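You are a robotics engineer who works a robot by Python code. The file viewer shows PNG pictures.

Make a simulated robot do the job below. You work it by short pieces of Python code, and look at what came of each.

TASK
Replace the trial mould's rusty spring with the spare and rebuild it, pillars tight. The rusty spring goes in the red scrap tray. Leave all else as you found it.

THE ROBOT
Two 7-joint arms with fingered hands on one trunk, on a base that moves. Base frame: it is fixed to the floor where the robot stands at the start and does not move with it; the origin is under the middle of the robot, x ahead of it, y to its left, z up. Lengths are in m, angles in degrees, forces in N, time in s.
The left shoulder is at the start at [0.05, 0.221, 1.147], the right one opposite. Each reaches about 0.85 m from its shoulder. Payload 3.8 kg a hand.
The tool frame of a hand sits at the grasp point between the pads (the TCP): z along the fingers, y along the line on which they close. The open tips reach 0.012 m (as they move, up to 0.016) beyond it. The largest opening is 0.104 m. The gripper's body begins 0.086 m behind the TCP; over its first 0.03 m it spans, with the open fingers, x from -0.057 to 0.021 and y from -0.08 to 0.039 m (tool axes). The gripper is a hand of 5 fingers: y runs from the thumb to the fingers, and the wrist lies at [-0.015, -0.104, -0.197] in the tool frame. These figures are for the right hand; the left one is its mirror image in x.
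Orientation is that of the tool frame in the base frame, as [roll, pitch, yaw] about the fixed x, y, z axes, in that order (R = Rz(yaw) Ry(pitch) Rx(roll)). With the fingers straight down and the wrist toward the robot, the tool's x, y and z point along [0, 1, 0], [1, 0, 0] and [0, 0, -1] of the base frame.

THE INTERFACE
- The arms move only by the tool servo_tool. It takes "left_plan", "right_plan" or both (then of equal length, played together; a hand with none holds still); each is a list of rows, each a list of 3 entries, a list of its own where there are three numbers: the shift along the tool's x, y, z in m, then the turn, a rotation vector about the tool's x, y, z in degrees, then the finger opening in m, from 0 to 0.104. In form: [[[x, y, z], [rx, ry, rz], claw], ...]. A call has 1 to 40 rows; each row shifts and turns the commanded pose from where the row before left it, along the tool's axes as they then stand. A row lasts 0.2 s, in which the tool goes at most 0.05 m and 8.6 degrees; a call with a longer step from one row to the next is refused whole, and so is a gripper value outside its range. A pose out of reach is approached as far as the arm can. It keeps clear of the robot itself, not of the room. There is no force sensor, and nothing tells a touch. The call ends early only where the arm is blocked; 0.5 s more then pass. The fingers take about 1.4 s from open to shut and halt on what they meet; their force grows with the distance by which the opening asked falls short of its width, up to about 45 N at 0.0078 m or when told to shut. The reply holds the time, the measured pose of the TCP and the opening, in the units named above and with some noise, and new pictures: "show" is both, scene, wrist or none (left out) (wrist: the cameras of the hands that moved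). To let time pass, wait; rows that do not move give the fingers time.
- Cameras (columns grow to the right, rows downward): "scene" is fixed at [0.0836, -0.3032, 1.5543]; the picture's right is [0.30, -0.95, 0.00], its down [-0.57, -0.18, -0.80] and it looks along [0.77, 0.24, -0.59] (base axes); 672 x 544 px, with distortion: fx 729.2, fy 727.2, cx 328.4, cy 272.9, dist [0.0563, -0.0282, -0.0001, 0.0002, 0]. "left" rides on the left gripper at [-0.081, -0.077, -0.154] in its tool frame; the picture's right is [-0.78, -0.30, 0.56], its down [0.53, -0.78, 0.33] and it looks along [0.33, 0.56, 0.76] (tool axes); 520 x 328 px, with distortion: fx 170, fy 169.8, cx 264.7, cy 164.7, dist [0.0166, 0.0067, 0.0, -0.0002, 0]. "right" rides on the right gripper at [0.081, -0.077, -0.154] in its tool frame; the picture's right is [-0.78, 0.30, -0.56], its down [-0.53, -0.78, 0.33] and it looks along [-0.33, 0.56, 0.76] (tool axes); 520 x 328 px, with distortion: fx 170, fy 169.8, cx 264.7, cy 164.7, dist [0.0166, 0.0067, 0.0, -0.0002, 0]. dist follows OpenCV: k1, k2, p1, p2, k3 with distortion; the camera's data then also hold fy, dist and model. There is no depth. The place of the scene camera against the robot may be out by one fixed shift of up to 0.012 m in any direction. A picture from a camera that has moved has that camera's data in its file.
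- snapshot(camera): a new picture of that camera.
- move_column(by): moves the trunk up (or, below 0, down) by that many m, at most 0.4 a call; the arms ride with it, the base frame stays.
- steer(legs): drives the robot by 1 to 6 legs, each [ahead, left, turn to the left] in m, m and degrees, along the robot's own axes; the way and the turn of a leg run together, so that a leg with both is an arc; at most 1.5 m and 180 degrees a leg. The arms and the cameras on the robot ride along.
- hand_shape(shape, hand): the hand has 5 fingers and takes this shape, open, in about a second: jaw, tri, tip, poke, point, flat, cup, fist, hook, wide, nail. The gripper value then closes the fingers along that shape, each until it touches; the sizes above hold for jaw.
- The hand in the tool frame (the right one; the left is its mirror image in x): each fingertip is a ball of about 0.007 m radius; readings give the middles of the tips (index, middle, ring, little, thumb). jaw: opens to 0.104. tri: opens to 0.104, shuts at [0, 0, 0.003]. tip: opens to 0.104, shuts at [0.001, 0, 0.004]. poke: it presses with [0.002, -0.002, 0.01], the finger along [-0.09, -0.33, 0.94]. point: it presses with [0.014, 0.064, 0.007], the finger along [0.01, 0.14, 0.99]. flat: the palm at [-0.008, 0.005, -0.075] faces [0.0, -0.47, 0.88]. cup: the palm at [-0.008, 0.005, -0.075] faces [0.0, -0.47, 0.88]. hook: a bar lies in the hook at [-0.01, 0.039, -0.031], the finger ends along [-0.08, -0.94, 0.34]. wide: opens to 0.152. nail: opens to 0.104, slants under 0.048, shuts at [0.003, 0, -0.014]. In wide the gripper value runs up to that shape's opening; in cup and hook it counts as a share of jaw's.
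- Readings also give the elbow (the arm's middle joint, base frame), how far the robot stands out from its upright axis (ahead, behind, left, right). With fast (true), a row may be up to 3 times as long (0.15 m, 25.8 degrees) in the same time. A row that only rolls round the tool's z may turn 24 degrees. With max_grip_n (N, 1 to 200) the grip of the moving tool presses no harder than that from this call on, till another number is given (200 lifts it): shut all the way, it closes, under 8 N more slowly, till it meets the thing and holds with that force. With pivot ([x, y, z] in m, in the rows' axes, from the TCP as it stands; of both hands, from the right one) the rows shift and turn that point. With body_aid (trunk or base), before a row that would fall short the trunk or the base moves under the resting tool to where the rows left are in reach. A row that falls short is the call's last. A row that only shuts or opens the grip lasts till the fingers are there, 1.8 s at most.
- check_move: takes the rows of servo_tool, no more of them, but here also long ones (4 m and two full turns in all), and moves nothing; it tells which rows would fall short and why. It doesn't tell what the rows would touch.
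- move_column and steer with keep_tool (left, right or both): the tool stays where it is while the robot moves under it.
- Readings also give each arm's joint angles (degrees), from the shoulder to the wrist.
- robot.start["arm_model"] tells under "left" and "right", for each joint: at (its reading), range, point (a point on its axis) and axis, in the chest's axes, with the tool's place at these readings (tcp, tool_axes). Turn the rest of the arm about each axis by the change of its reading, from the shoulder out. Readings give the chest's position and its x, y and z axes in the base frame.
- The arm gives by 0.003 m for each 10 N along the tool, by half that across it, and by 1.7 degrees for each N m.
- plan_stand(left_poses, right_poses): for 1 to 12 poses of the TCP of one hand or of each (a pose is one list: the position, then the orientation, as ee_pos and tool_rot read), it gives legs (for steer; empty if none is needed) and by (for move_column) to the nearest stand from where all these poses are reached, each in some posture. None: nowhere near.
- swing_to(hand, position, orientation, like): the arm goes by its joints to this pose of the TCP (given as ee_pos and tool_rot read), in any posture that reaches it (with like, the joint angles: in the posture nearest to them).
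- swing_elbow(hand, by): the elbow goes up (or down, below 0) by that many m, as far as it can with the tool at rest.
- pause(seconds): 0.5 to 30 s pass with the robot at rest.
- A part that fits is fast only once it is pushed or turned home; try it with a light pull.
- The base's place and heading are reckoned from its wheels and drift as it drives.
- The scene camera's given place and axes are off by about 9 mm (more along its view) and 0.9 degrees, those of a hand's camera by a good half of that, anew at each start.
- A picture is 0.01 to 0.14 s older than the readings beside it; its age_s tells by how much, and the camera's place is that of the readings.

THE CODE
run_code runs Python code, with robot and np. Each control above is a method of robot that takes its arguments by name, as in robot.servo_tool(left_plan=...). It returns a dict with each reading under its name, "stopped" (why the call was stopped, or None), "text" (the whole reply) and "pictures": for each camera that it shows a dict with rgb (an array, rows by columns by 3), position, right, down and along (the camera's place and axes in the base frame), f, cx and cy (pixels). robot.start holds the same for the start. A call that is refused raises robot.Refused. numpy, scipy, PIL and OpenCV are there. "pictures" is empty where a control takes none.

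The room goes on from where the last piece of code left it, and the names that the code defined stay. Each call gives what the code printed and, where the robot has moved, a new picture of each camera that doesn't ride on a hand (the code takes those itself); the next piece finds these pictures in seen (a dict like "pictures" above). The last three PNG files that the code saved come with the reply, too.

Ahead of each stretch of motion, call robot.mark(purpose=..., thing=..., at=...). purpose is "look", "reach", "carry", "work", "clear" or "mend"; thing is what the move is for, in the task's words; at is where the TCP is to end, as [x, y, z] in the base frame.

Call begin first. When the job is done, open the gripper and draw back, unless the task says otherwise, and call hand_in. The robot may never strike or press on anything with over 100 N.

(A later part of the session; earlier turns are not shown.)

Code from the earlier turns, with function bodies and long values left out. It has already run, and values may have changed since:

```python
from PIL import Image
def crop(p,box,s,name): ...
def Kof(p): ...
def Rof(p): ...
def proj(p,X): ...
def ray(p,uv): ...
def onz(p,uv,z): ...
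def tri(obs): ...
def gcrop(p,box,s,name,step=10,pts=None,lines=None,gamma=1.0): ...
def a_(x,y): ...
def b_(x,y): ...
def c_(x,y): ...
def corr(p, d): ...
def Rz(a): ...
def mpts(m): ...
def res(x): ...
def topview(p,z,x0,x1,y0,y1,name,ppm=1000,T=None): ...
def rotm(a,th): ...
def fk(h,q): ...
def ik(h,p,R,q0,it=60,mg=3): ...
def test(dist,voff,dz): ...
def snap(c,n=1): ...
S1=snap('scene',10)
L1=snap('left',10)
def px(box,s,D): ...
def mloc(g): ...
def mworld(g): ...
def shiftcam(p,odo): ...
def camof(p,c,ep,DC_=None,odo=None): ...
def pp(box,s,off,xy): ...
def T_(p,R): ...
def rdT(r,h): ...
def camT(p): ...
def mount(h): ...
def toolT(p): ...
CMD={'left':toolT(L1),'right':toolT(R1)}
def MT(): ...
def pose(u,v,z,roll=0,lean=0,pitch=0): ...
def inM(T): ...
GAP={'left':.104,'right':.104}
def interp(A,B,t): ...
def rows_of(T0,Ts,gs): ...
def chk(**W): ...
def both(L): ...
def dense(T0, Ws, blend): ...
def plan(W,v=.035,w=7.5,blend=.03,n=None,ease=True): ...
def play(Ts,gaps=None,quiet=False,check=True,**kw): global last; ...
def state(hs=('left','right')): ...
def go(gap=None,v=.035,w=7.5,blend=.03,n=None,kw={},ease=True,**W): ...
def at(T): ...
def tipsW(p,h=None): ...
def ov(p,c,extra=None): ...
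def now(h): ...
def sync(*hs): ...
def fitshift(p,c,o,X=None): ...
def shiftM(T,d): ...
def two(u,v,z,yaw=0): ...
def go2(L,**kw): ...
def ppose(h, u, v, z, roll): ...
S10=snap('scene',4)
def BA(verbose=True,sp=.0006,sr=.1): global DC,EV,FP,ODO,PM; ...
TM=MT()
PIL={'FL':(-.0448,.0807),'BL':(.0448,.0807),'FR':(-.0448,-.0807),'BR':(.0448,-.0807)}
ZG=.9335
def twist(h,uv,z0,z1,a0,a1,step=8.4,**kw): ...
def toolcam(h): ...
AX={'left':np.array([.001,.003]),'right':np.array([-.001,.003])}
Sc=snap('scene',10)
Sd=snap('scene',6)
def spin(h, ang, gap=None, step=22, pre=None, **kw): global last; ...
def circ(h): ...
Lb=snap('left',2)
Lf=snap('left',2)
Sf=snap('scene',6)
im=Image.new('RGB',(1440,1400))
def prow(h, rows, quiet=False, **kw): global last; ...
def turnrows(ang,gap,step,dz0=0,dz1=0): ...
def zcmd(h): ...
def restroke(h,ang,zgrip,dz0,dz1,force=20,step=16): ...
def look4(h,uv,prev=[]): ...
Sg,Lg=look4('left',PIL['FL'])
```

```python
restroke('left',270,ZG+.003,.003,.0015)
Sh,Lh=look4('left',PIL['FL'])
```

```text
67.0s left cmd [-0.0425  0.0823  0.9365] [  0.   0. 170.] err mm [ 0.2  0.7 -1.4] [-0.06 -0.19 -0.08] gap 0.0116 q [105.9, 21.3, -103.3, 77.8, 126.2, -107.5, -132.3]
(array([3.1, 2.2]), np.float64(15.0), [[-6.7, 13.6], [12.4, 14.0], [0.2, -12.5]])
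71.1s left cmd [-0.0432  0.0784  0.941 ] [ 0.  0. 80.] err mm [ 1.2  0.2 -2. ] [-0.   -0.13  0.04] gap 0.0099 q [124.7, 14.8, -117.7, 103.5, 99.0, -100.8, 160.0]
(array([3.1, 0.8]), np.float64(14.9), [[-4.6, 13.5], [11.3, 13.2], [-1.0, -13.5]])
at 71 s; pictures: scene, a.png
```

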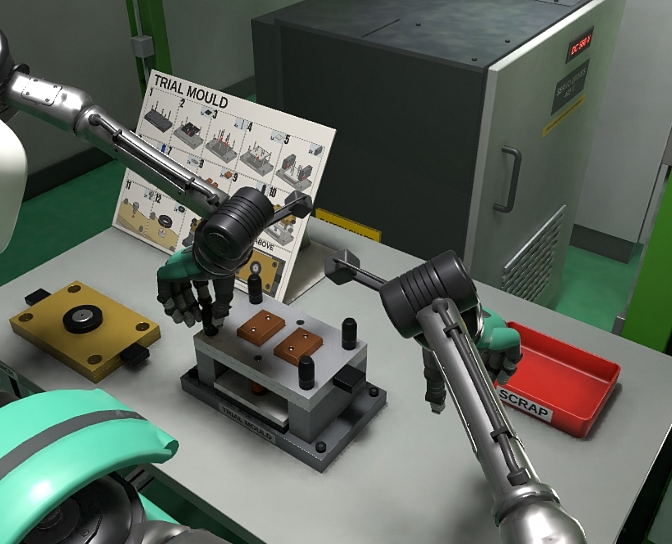

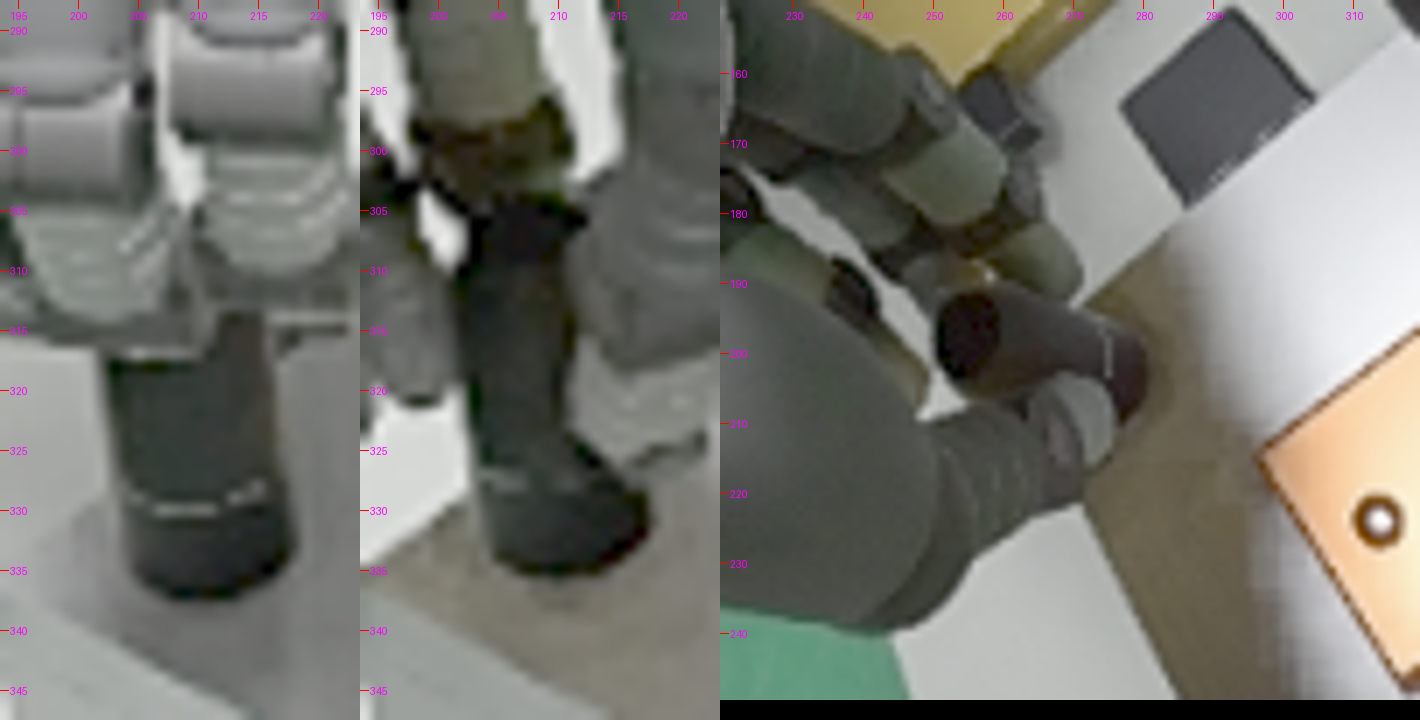

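```python
restroke('left',295,ZG+.004,.003,.0015)
Si,Li=look4('left',PIL['FL'])
```

```text
77.4s left cmd [-0.042   0.0812  0.9375] [  0.   0. 145.] err mm [0.8 0.5 0. ] [ 0.07  0.03 -0.07] gap 0.0136 q [109.8, 16.8, -107.3, 80.1, 120.1, -111.7, -152.6]
(array([4. , 1.5]), np.float64(15.3), [[-6.1, 13.0], [11.3, 15.0], [0.0, -13.3]])
82.0s left cmd [-0.0432  0.0784  0.942 ] [ 0.  0. 80.] err mm [ 2.6 -1.5 -0.6] [-0.23 -0.08  0.51] gap 0.0099 q [123.1, 15.2, -116.5, 102.9, 97.9, -102.0, 160.5]
(array([4.9, 1.1]), np.float64(14.8), [[-4.5, 12.5], [12.4, 13.9], [0.1, -12.8]])
at 82 s; pictures: scene, a.png
```

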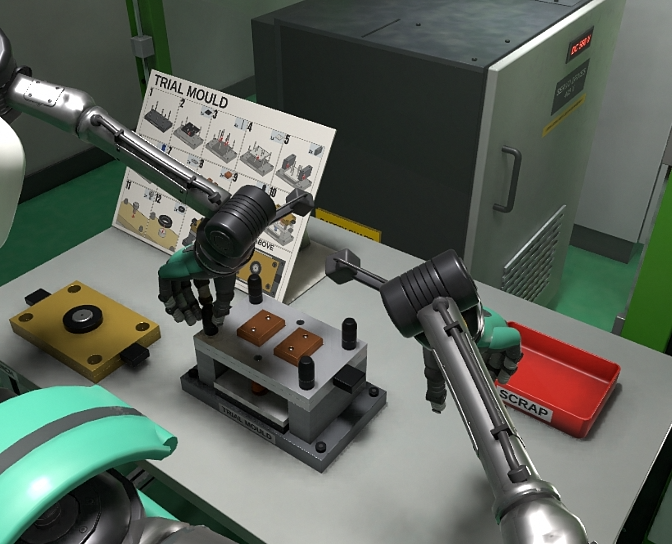

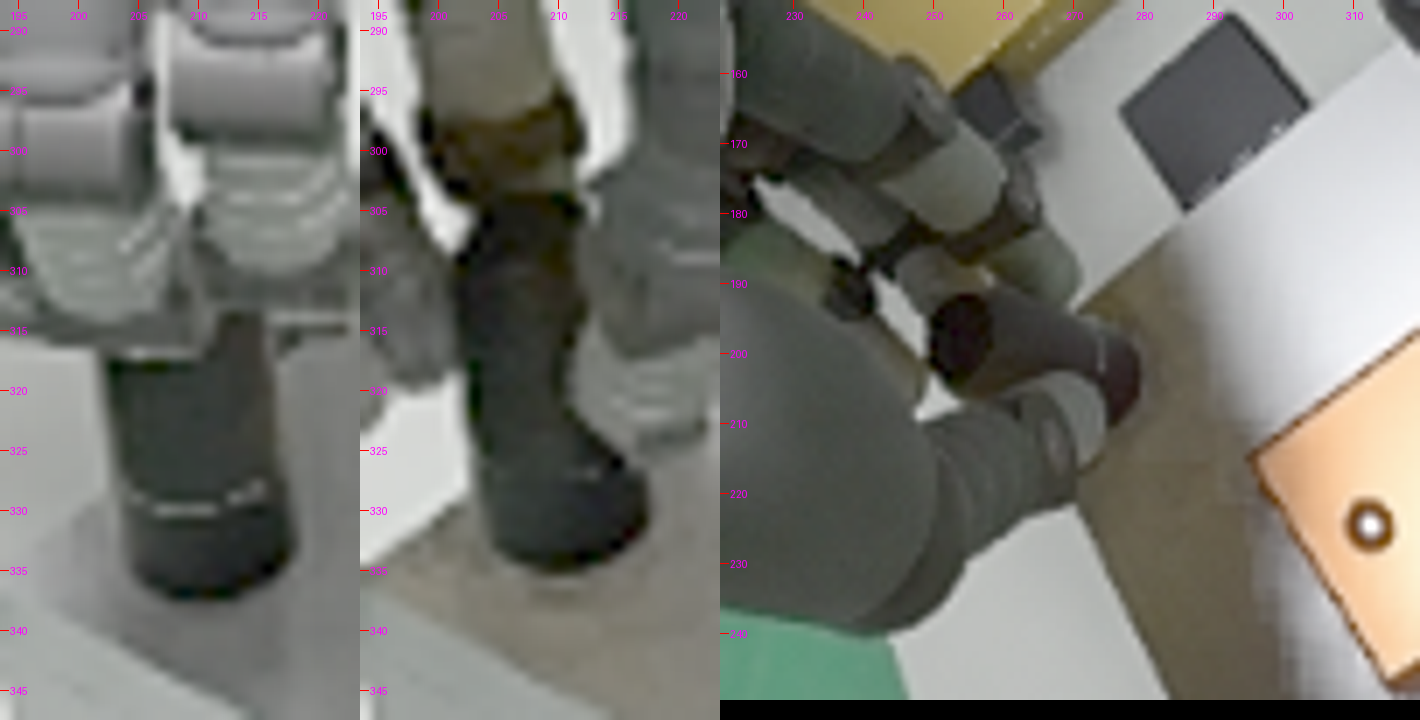

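```python
def foot(S,uv):
    # image row of the dark pillar's lower edge
    c=proj(camof(S,'S',0),TM[:3,:3]@np.r_[uv,.9074]+TM[:3,3])[0]; u=int(round(c[0])); v=int(round(c[1]))
    col=S['f32'][v-12:v+9,u-1:u+2].mean((1,2)); bg=np.median(col[-3:]); 
    for i in range(len(col)-2,0,-1):
        if col[i]<bg*.5+4: return round(v-12+i+(bg*.5+4-col[i])/(col[i+1]-col[i]),2)
print([foot(s,PIL['FL']) for s in(S10,Sc,Sd,Sf,Sg,Sh,Si)])
restroke('left',295,ZG+.005,.003,.0015)
Sj,Lj=look4('left',PIL['FL']); print(foot(Sj,PIL['FL']))
```

```text
[np.float32(338.3), np.float32(337.73), np.float32(337.83), np.float32(337.6), np.float32(336.84), np.float32(336.64), np.float32(335.66)]
88.3s left cmd [-0.042   0.0812  0.9385] [  0.   0. 145.] err mm [-0.1  0.5  0.3] [0.06 0.16 0.34] gap 0.0126 q [109.2, 16.8, -107.0, 80.0, 119.8, -111.6, -152.1]
(array([2.5, 1.9]), np.float64(14.9), [[-6.6, 13.7], [11.4, 13.9], [-0.7, -12.6]])
92.8s left cmd [-0.0432  0.0784  0.943 ] [ 0.  0. 80.] err mm [-0.7  0.2 -0.7] [-0.3  -0.05  0.36] gap 0.0102 q [123.3, 15.3, -116.6, 103.3, 98.1, -101.8, 160.4]
(array([3.7, 1.8]), np.float64(14.0), [[-5.3, 12.5], [11.7, 13.2], [1.1, -12.0]])
333.97
at 93 s; pictures: scene, a.png
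```

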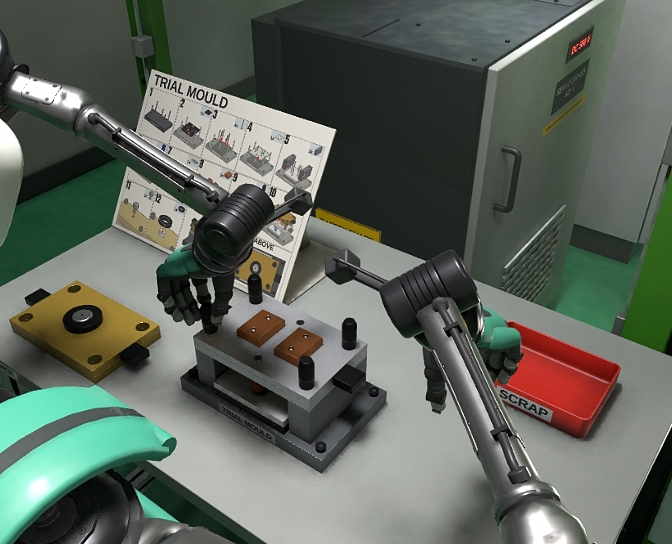

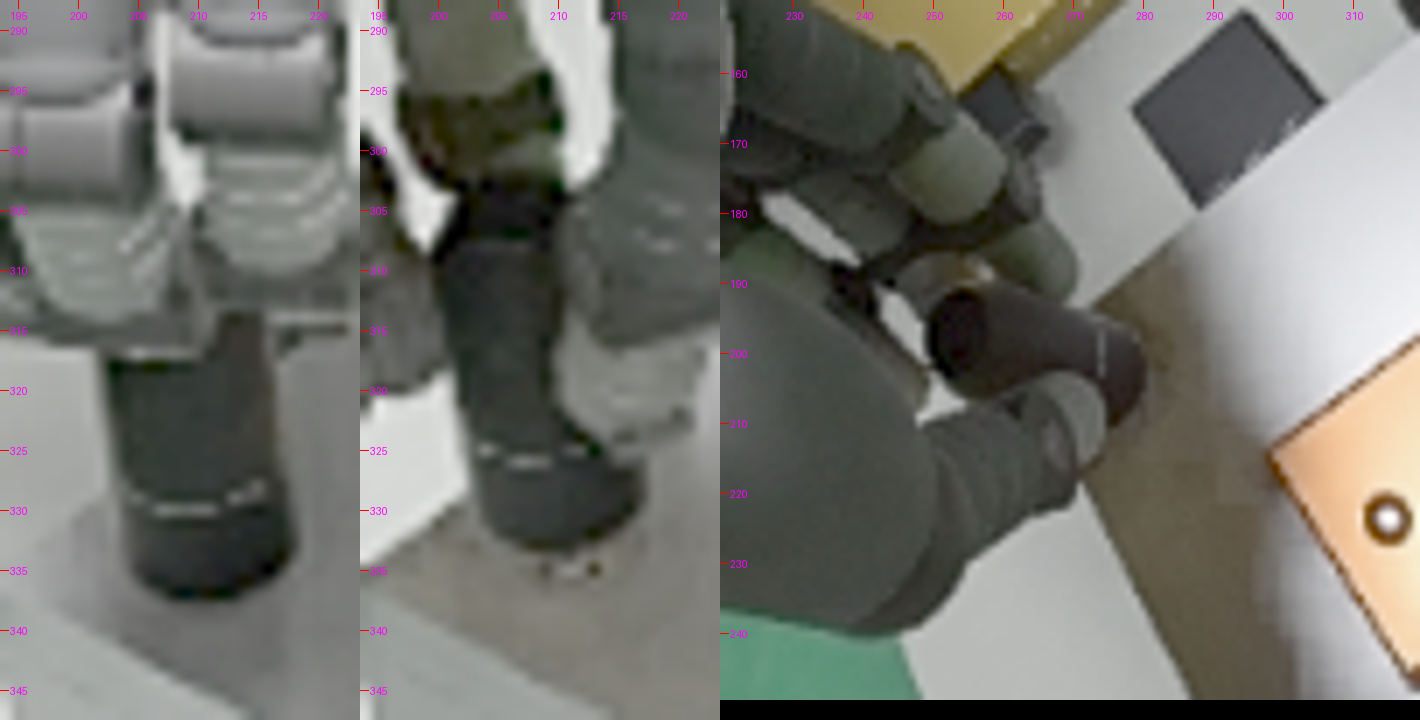

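```python
PARK={'FL':(.06,.24),'BL':(.06,.32),'FR':(.07,-.24),'BR':(.07,-.32)}
robot.mark(purpose='carry',thing='front left pillar, to the bench',at=at(pose(*PARK['FL'],.83)))
go(left=ppose('left',*PIL['FL'],.958,80),v=.005); print(circ('left'))
Sk,Lk=look4('left',PIL['FL'])
```

```text
94.3s left cmd [-0.0432  0.0784  0.958 ] [ 0.  0. 80.] err mm [-0.8  1.3  1.4] [-0.2  -0.01  0.01] gap 0.0101 q [128.1, 14.2, -118.8, 103.4, 101.9, -99.9, 158.7]
(array([3.3, 1.6]), np.float64(14.3), [[-5.8, 12.7], [11.7, 13.2], [0.2, -12.4]])
at 94 s; pictures: scene, a.png
```

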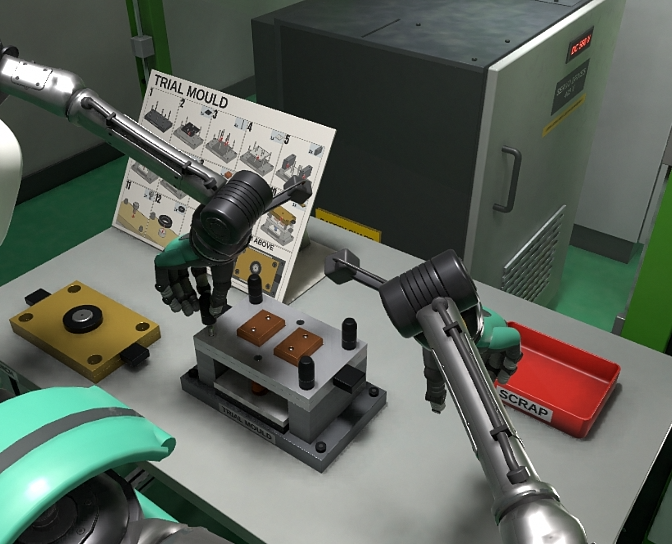

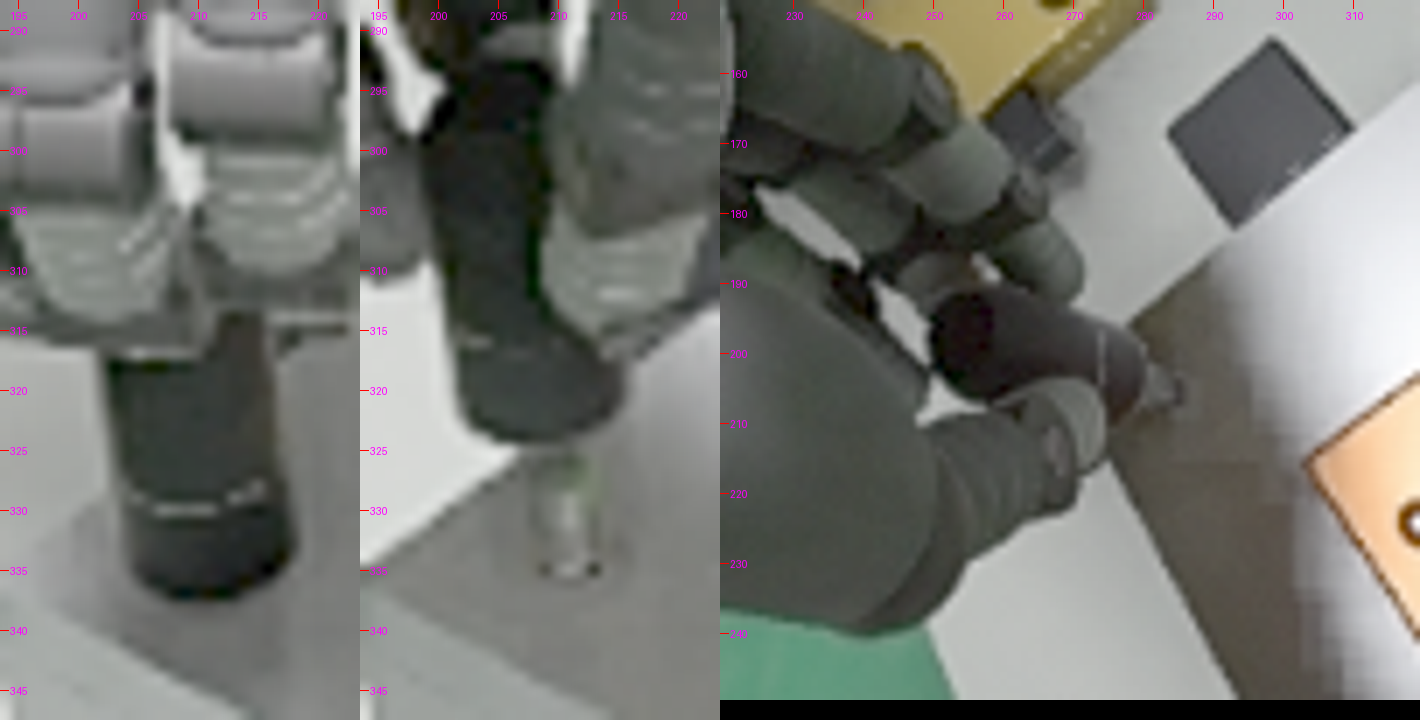

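```python
h='left'
go(left=[ppose(h,-.03,.13,.98,60),ppose(h,*PARK['FL'],.96,-10),ppose(h,*PARK['FL'],.84,-20)],v=.035,w=8.2,blend=.04)
go(left=ppose(h,*PARK['FL'],.8295,-20),v=.004); print(circ(h))
def look5(h,uvz):
    S=snap('scene',4); Hc=snap(h,2); c=proj(camof(S,'S',0),TM[:3,:3]@np.r_[uvz]+TM[:3,3])[0].astype(int)
    im=Image.new('RGB',(1420,720)); box=(c[0]-40,c[1]-45,c[0]+40,c[1]+35)
    im.paste(gcrop(S,box,9,None,gamma=.55,step=10),(0,0))
    im.paste(gcrop(Hc,(220,150,320,250) if h=='left' else (210,140,310,240),7,None,gamma=.5),(720,0)); im.save('a.png'); return S,Hc
Sl,Ll=look5(h,(*PARK['FL'],.82))
```

```text
97.7s left cmd [0.0574 0.2388 0.84  ] [  0.   0. -20.] err mm [ 0.1 -0.1  0.9] [-0.07 -0.18  0.01] gap 0.01 q [112.4, 63.5, -125.0, 107.6, 64.8, -34.5, 39.5]
98.8s left cmd [0.0574 0.2388 0.8295] [  0.   0. -20.] err mm [0.6 0.2 0.1] [-0.09 -0.27  0.09] gap 0.01 q [110.8, 63.2, -125.0, 107.1, 62.9, -33.4, 40.7]
(array([3.4, 1.5]), np.float64(14.3), [[-6.1, 12.2], [11.7, 13.2], [0.2, -12.4]])
at 99 s; pictures: scene, a.png
```

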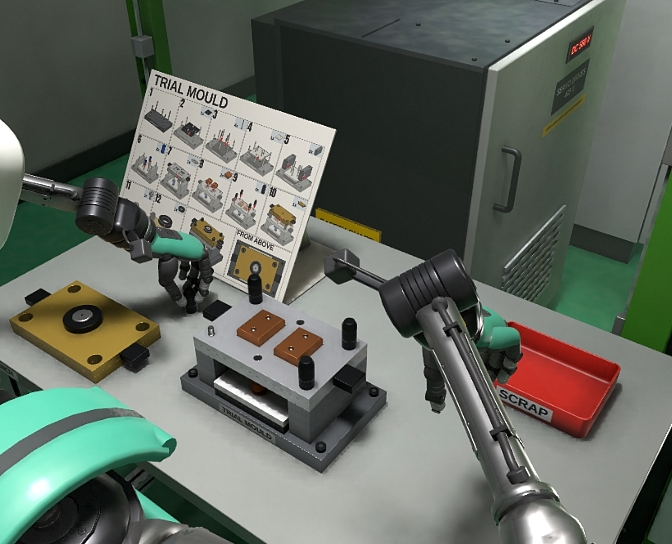

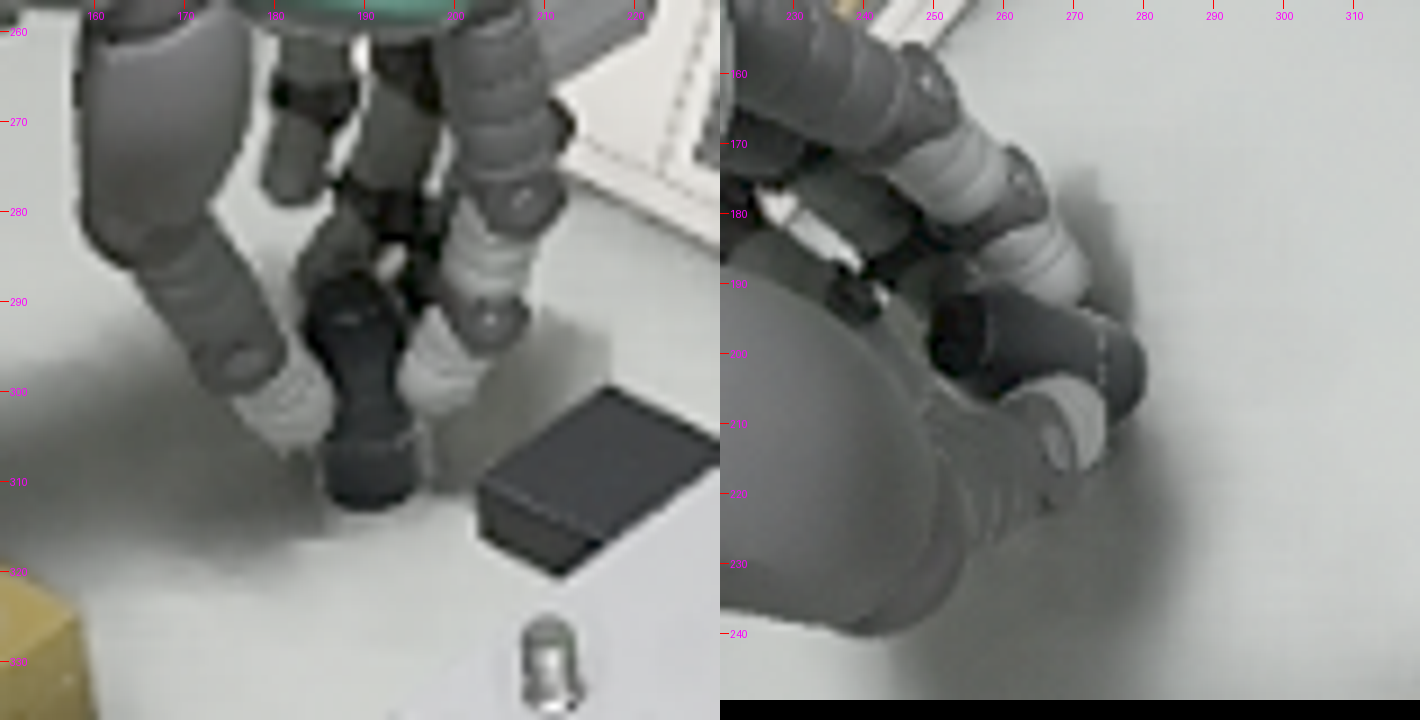

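```python
prow('left',[(-.001,0,0),(0,0,.036)])
Sm,Lm=look5('left',(*PARK['FL'],.82))
X,e=tri([(camof(S1,'S',0),np.array([336.5,129.])),(camof(L1,'L',1),np.array([611/2.5-.5,113/2.5-.5]))]); print(np.linalg.inv(TM)@np.r_[X,1],e)
def rollpath(h,uv,z,a0,a1): return [ppose(h,*uv,z,a) for a in np.linspace(a0,a1,int(abs(a1-a0)//30)+2)]
for a in(-215,-200,-185):
    print(a); chk(left=[ppose('left',*PARK['FL'],.98,-40),ppose('left',.045,.16,.99,-130)]+[ppose('left',*PIL['BL'],.98,a)]+rollpath('left',PIL['BL'],ZG,a,80))
```

```text
100.3s left cmd [0.0574 0.2388 0.8285] [  0.   0. -20.] err mm [1.7 0.3 1.4] [-0.07 -0.33  0.13] gap 0.0349 q [110.7, 63.1, -125.0, 106.9, 62.9, -33.3, 40.8]
[0.2986 0.1243 1.0631 1.    ] [array([-0. ,  0.1]), array([-0.1, -0. ])]
-215
left hand would fall short: row 3, 4 (row 3: joint 6, 7 at its end (1 is at the shoulder); short by 0.008 m and 8.0 degrees; another posture of the arm reaches the last pose; with body_aid the robot looks for a place from which the rows are in reach)
left fingertips at the last pose, as now bent (base frame): [[0.828, 0.065, 0.93], [0.813, 0.073, 0.93], [0.798, 0.082, 0.934], [0.785, 0.09, 0.946], [0.798, 0.023, 0.931]]
-200
every row is in reach
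left fingertips at the last pose, as now bent (base frame): [[0.828, 0.065, 0.93], [0.813, 0.073, 0.93], [0.798, 0.082, 0.934], [0.785, 0.09, 0.946], [0.798, 0.023, 0.931]]
-185
every row is in reach
left fingertips at the last pose, as now bent (base frame): [[0.828, 0.065, 0.93], [0.813, 0.073, 0.93], [0.798, 0.082, 0.934], [0.785, 0.09, 0.946], [0.798, 0.023, 0.931]]
at 100 s; pictures: scene, a.png
```

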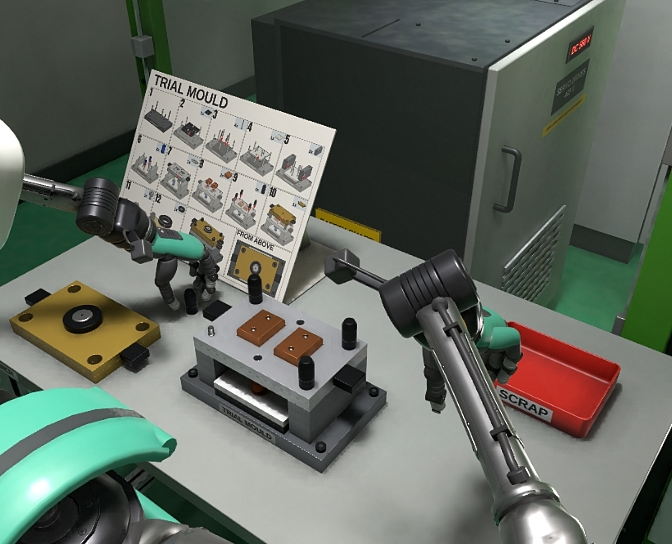

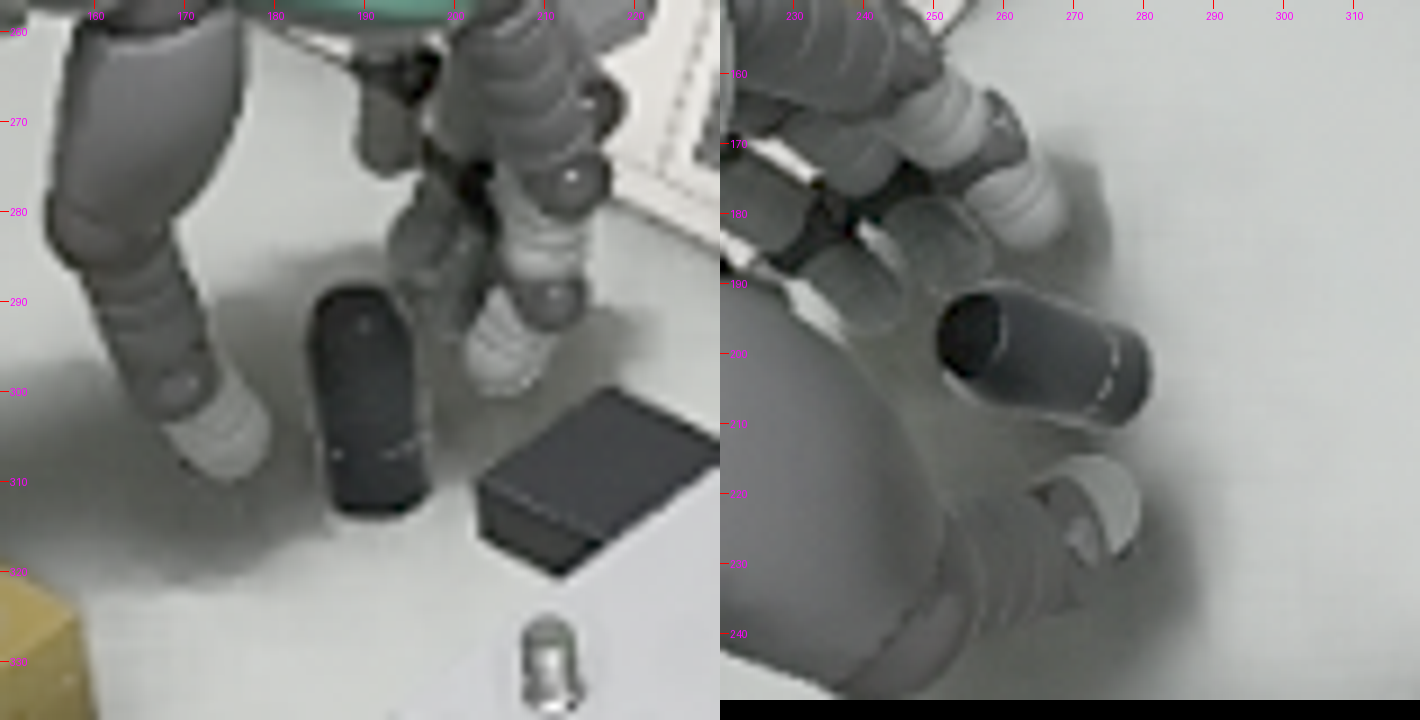

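```python
PARKT={'FL':CMD['left'].copy()}; PARKIM={'FL':Lm}
AX={'left':np.array([.003,.002]),'right':np.array([-.003,.002])}
h='left'
robot.mark(purpose='reach',thing='back left pillar',at=at(pose(*PIL['BL'],ZG)))
go(left=[ppose(h,*PARK['FL'],.885,-22),ppose(h,.05,.235,.975,-70),ppose(h,.045,.13,.985,-165),ppose(h,*PIL['BL'],.972,-200),ppose(h,*PIL['BL'],ZG,-200)],v=.03,w=8.2,blend=.03)
print(last['text'][last['text'].find('left joints allow'):][:70],last['left_elbow'])
Sn,Ln=look4(h,PIL['BL'])
for a in(80,88,95): print(a); chk(left=rollpath(h,PIL['BL'],ZG,-200,a))
```

```text
106.1s left cmd [0.0477 0.0828 0.9335] [  0.   0. 160.] err mm [-0.1  0.4  1.9] [-0.    0.07  0.05] gap 0.0351 q [108.5, 0.2, -122.1, 40.2, 131.2, -114.1, -164.4]
left joints allow a turn about the tool's z of: [10.0, -140.0]
trunk t [0.666, 0.2149, 1.1833]
80
every row is in reach
left fingertips at the last pose, as now bent (base frame): [[0.829, 0.065, 0.929], [0.814, 0.073, 0.929], [0.799, 0.082, 0.933], [0.787, 0.09, 0.945], [0.799, 0.022, 0.931]]
88
every row is in reach
left fingertips at the last pose, as now bent (base frame): [[0.826, 0.067, 0.929], [0.81, 0.073, 0.929], [0.795, 0.08, 0.933], [0.781, 0.087, 0.945], [0.803, 0.021, 0.931]]
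95
every row is in reach
left fingertips at the last pose, as now bent (base frame): [[0.824, 0.069, 0.929], [0.807, 0.073, 0.929], [0.791, 0.078, 0.933], [0.777, 0.083, 0.945], [0.807, 0.021, 0.931]]
at 106 s; pictures: scene, a.png
```

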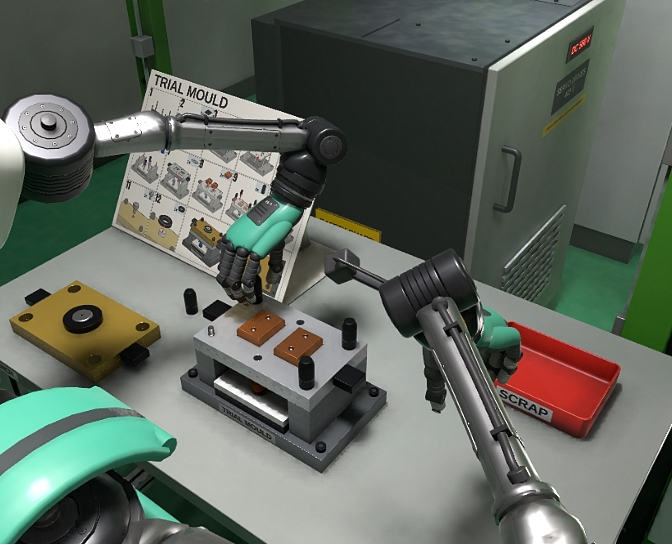

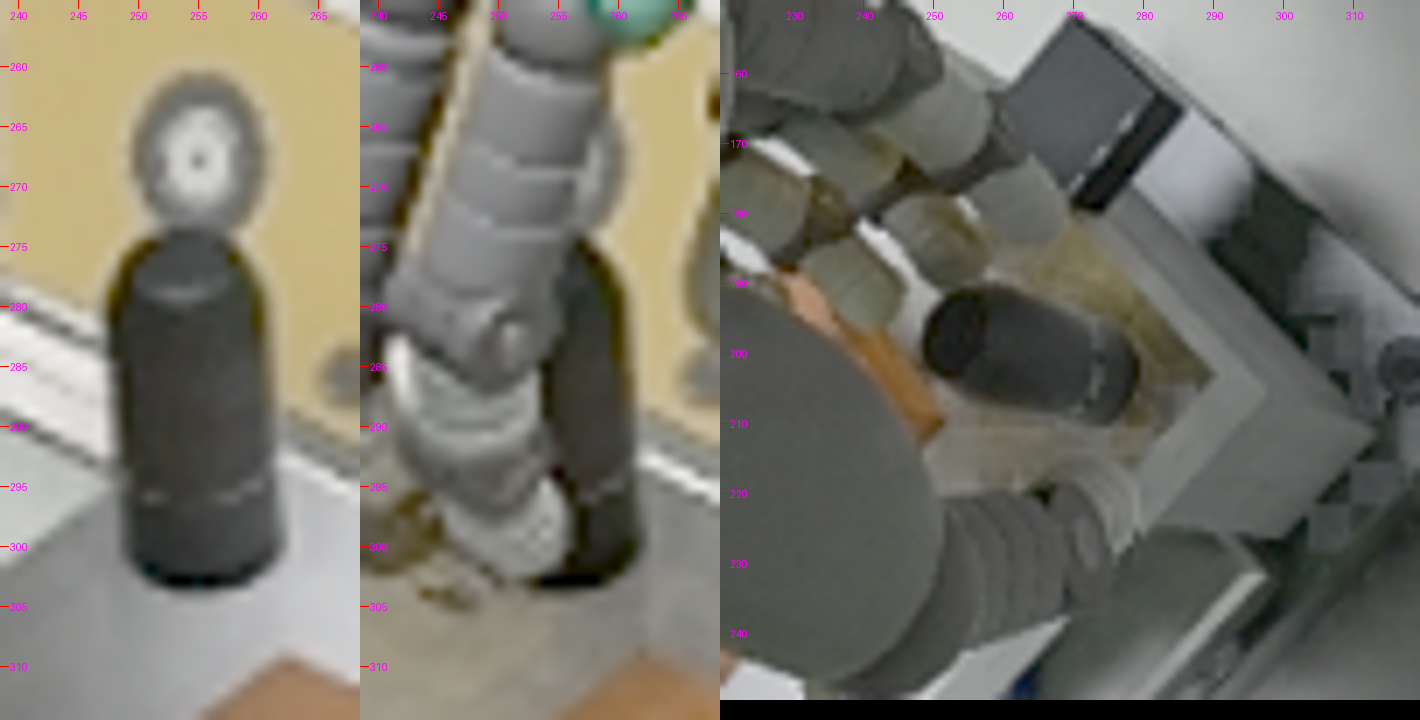

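```python
robot.mark(purpose='work',thing='back left pillar (unscrew)',at=at(pose(*PIL['BL'],ZG)))
prow(h,[(0,0,0)],max_grip_n=35); print(circ(h))
prow(h,[(0,5,0),(0,8,0)]+turnrows(282,0,15,.0005,.0005)); print(circ(h))
Sn,Ln=look4(h,PIL['BL']); print(foot(S10,PIL['BL']),foot(Sn,PIL['BL']))
```

```text
107.8s left cmd [0.0477 0.0828 0.9335] [  0.   0. 160.] err mm [0.7 0.8 0.4] [-0.06  0.05  0.14] gap 0.0083 q [108.3, 0.1, -122.2, 40.0, 131.2, -114.2, -164.4]
(array([4.1, 1.4]), np.float64(14.1), [[-8.1, 8.5], [11.5, 13.4], [-0.7, -11.8]])
112.7s left cmd [0.048  0.079  0.9345] [ 0.  0. 95.] err mm [5.9 2.3 0.1] [-0.99  0.08  0.16] gap 0.005 q [115.3, 6.7, -117.6, 72.1, 98.1, -105.3, 153.9]
(array([10.1,  0.1]), np.float64(15.0), [[-4.9, 0.6], [9.2, 15.0], [-2.8, -7.6]])
304.05 303.78
at 113 s; pictures: scene, a.png
```

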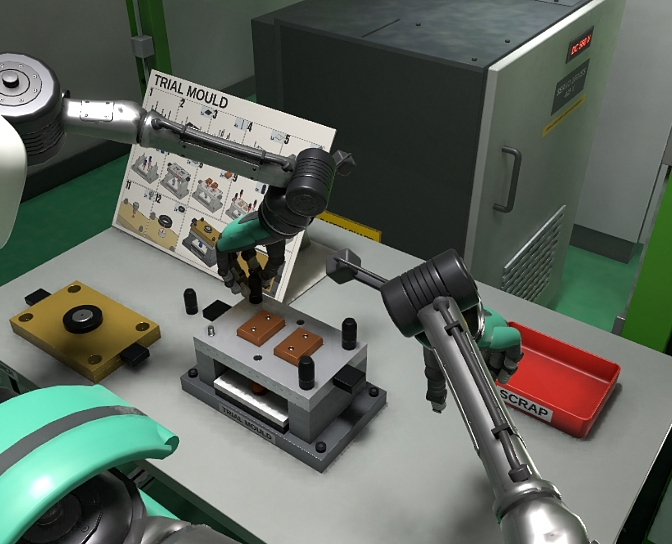

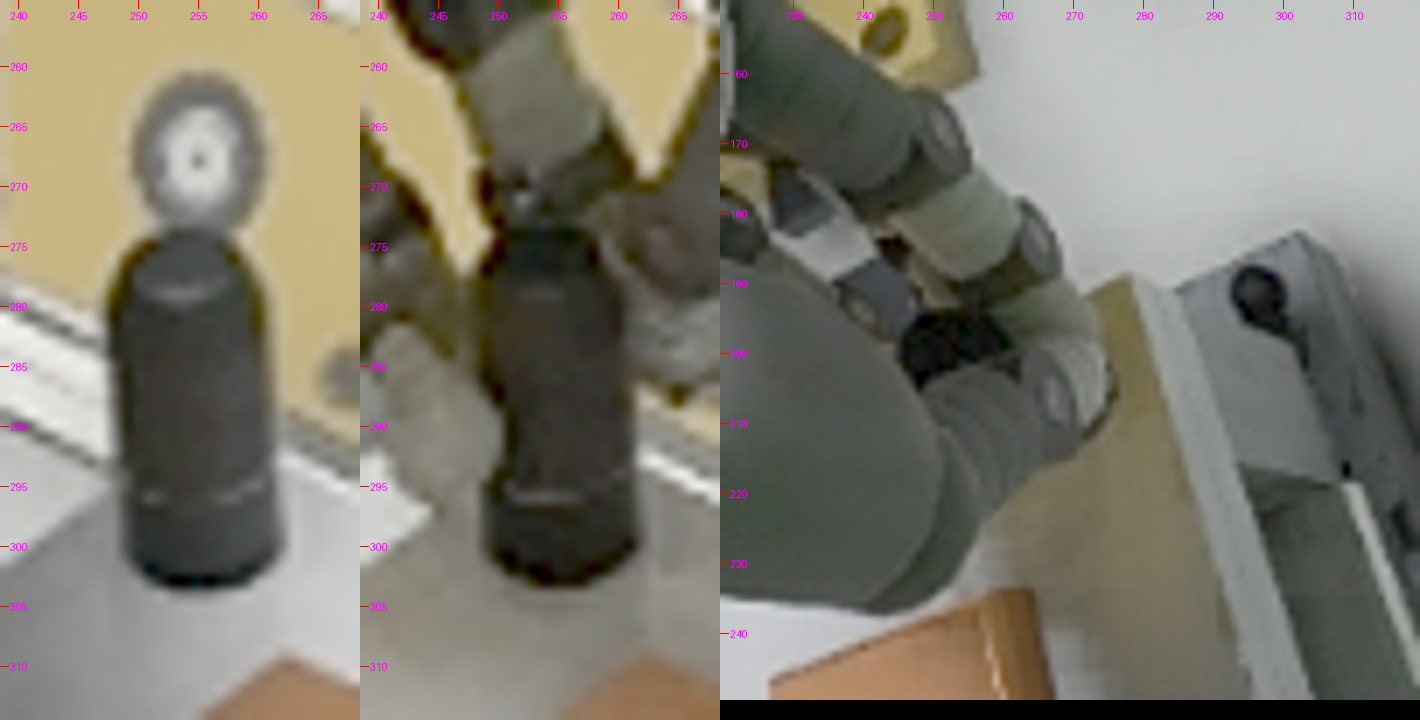

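```python
robot.mark(purpose='mend',thing='back left pillar (grip anew)',at=at(pose(*PIL['BL'],ZG)))
prow(h,[(0,0,.038)]+turnrows(-295,.038,22,dz0=-.001))
AX={'left':np.array([.001,.002]),'right':np.array([-.001,.002])}
play(dict(left=[ppose('left',*PIL['BL'],ZG,-200)]*2),dict(left=[.028,0]),max_grip_n=24); print(circ('left'))
robot.mark(purpose='work',thing='back left pillar (unscrew)',at=at(pose(*PIL['BL'],ZG)))
Sn,Ln=look4(h,PIL['BL'])
```

```text
117.6s left cmd [0.0477 0.0828 0.9335] [  0.   0. 160.] err mm [ 0.5  0.2 -0.5] [0.37 0.05 0.05] gap 0.0391 q [106.0, 0.9, -116.8, 39.2, 126.2, -115.7, -163.8]
119.5s left cmd [0.047  0.081  0.9335] [  0.   0. 160.] err mm [ 0.4 -0.7 -0. ] [ 0.12 -0.09  0.21] gap 0.0142 q [106.0, 0.7, -116.6, 39.3, 126.2, -115.6, -163.2]
(array([2. , 2.8]), np.float64(14.9), [[-6.1, 15.2], [12.6, 13.2], [0.2, -12.0]])
at 120 s; pictures: scene, a.png
```

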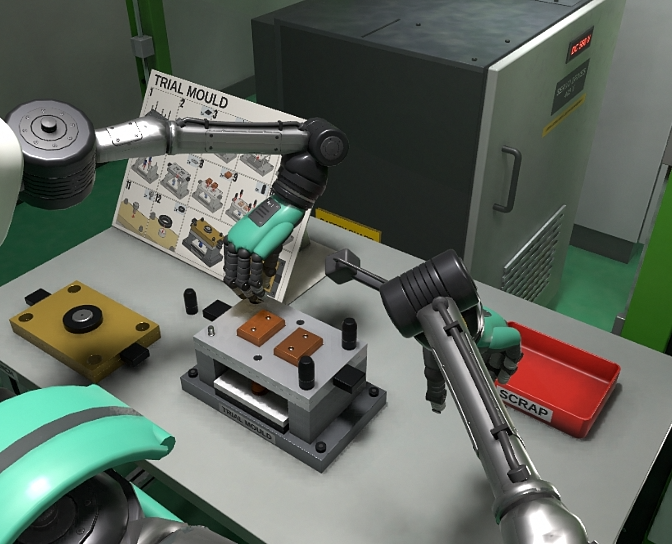

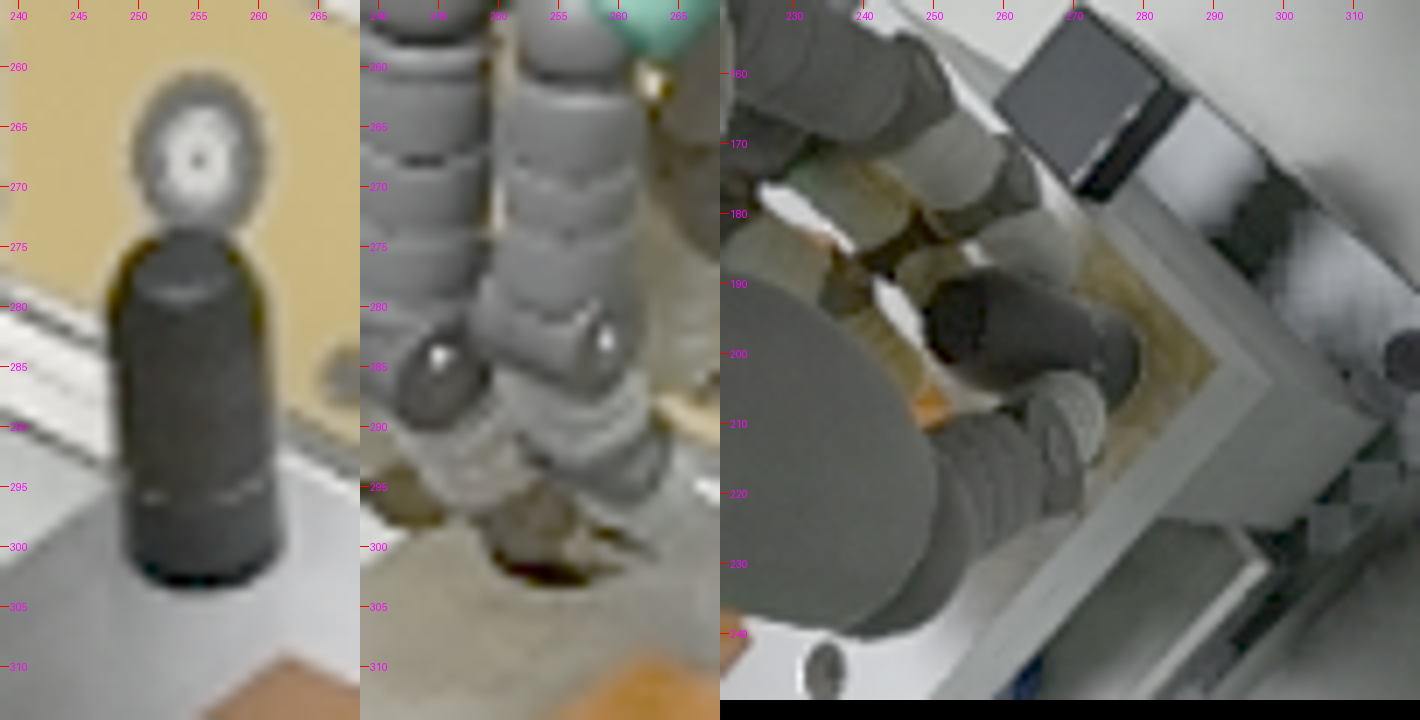

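```python
prow(h,[(0,4,0)]+[(0,8,0)]*4+turnrows(259,0,15,.0005,.0005)); print(circ(h))
Sn,Ln=look4(h,PIL['BL']); print(foot(S10,PIL['BL']),foot(Sn,PIL['BL']))
```

```text
124.8s left cmd [0.046  0.0788 0.9345] [ 0.  0. 95.] err mm [ 0.5 -0.5  0.2] [-0.5  -0.07 -0.02] gap 0.0127 q [116.4, 6.3, -119.1, 73.3, 100.1, -104.4, 154.4]
(array([2.1, 3.2]), np.float64(14.5), [[-6.1, 15.2], [12.6, 13.2], [-0.5, -11.1]])
304.05 303.37
at 125 s; pictures: scene, a.png
```

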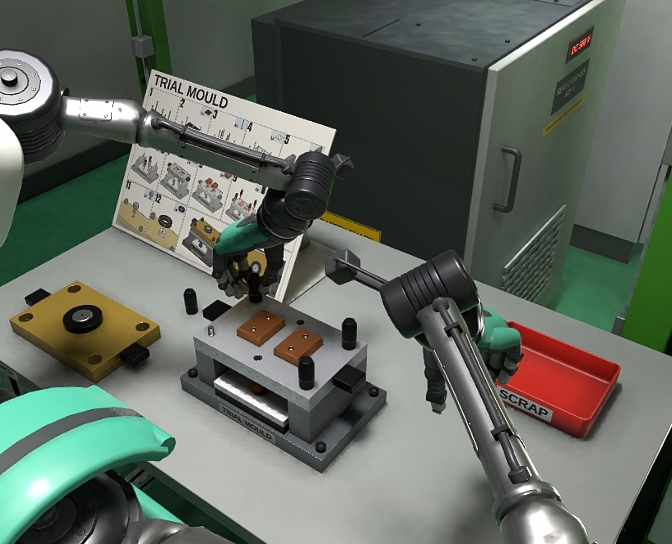

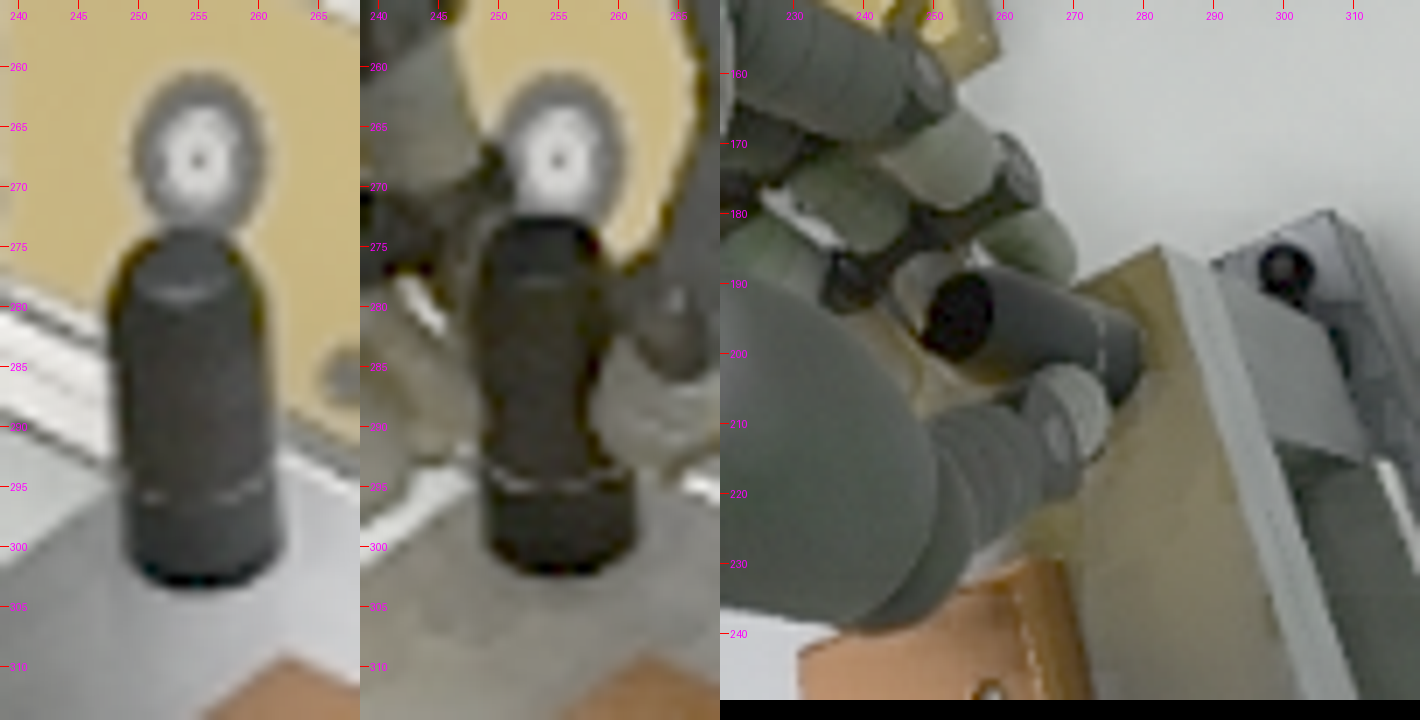

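```python
for k in range(3):
    restroke(h,295,ZG+.001*(k+1),.0005,.0005 if k<2 else .002,step=18)
    print('foot',foot(snap('scene',3),PIL['BL']))
Sn,Ln=look4(h,PIL['BL'])
```

```text
131.1s left cmd [0.047  0.081  0.9345] [  0.   0. 160.] err mm [ 1.1  0.7 -0.5] [ 0.13 -0.03  0.27] gap 0.0131 q [105.9, 0.9, -116.2, 39.4, 125.8, -115.8, -163.2]
(array([2.4, 1.9]), np.float64(14.7), [[-6.4, 13.6], [11.4, 13.5], [-0.5, -12.5]])
135.5s left cmd [0.046  0.0788 0.9355] [ 0.  0. 95.] err mm [ 1.4 -1.5 -0.2] [0.06 0.07 0.33] gap 0.0115 q [116.5, 6.1, -119.2, 72.5, 100.6, -104.7, 153.8]
(array([1.7, 2.1]), np.float64(14.0), [[-6.9, 13.1], [11.3, 12.2], [0.1, -11.8]])
foot 302.74
142.1s left cmd [0.047  0.081  0.9355] [  0.   0. 160.] err mm [0.  0.6 0.1] [0.06 0.03 0.18] gap 0.0115 q [107.3, 0.6, -118.7, 39.9, 128.4, -115.2, -163.3]
(array([0.9, 1.4]), np.float64(15.0), [[-6.5, 14.4], [11.3, 12.2], [0.1, -13.5]])
146.4s left cmd [0.046  0.0788 0.9365] [ 0.  0. 95.] err mm [ 0.4  0.8 -1.2] [-0.11 -0.14  0.4 ] gap 0.0093 q [116.7, 6.1, -119.4, 72.7, 100.8, -104.8, 153.9]
(array([0.8, 1.9]), np.float64(14.5), [[-6.5, 14.4], [11.2, 11.9], [-0.8, -12.5]])
foot 301.95
153.0s left cmd [0.047  0.081  0.9365] [  0.   0. 160.] err mm [0.5 1.7 0.9] [ 0.03 -0.04  0.31] gap 0.0112 q [106.9, 0.5, -118.3, 39.4, 128.0, -115.5, -163.3]
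(array([1.2, 1.7]), np.float64(14.9), [[-6.5, 14.4], [11.4, 12.5], [-0.3, -13.1]])
157.2s left cmd [0.046  0.0788 0.939 ] [ 0.  0. 95.] err mm [1.4 1.6 0.9] [-0.23 -0.15  0.34] gap 0.0112 q [117.9, 6.0, -120.1, 73.2, 101.8, -104.3, 154.0]
(array([1.3, 2.3]), np.float64(14.5), [[-7.2, 14.0], [12.1, 11.9], [0.2, -12.2]])
foot 301.18
at 157 s; pictures: scene, a.png
```

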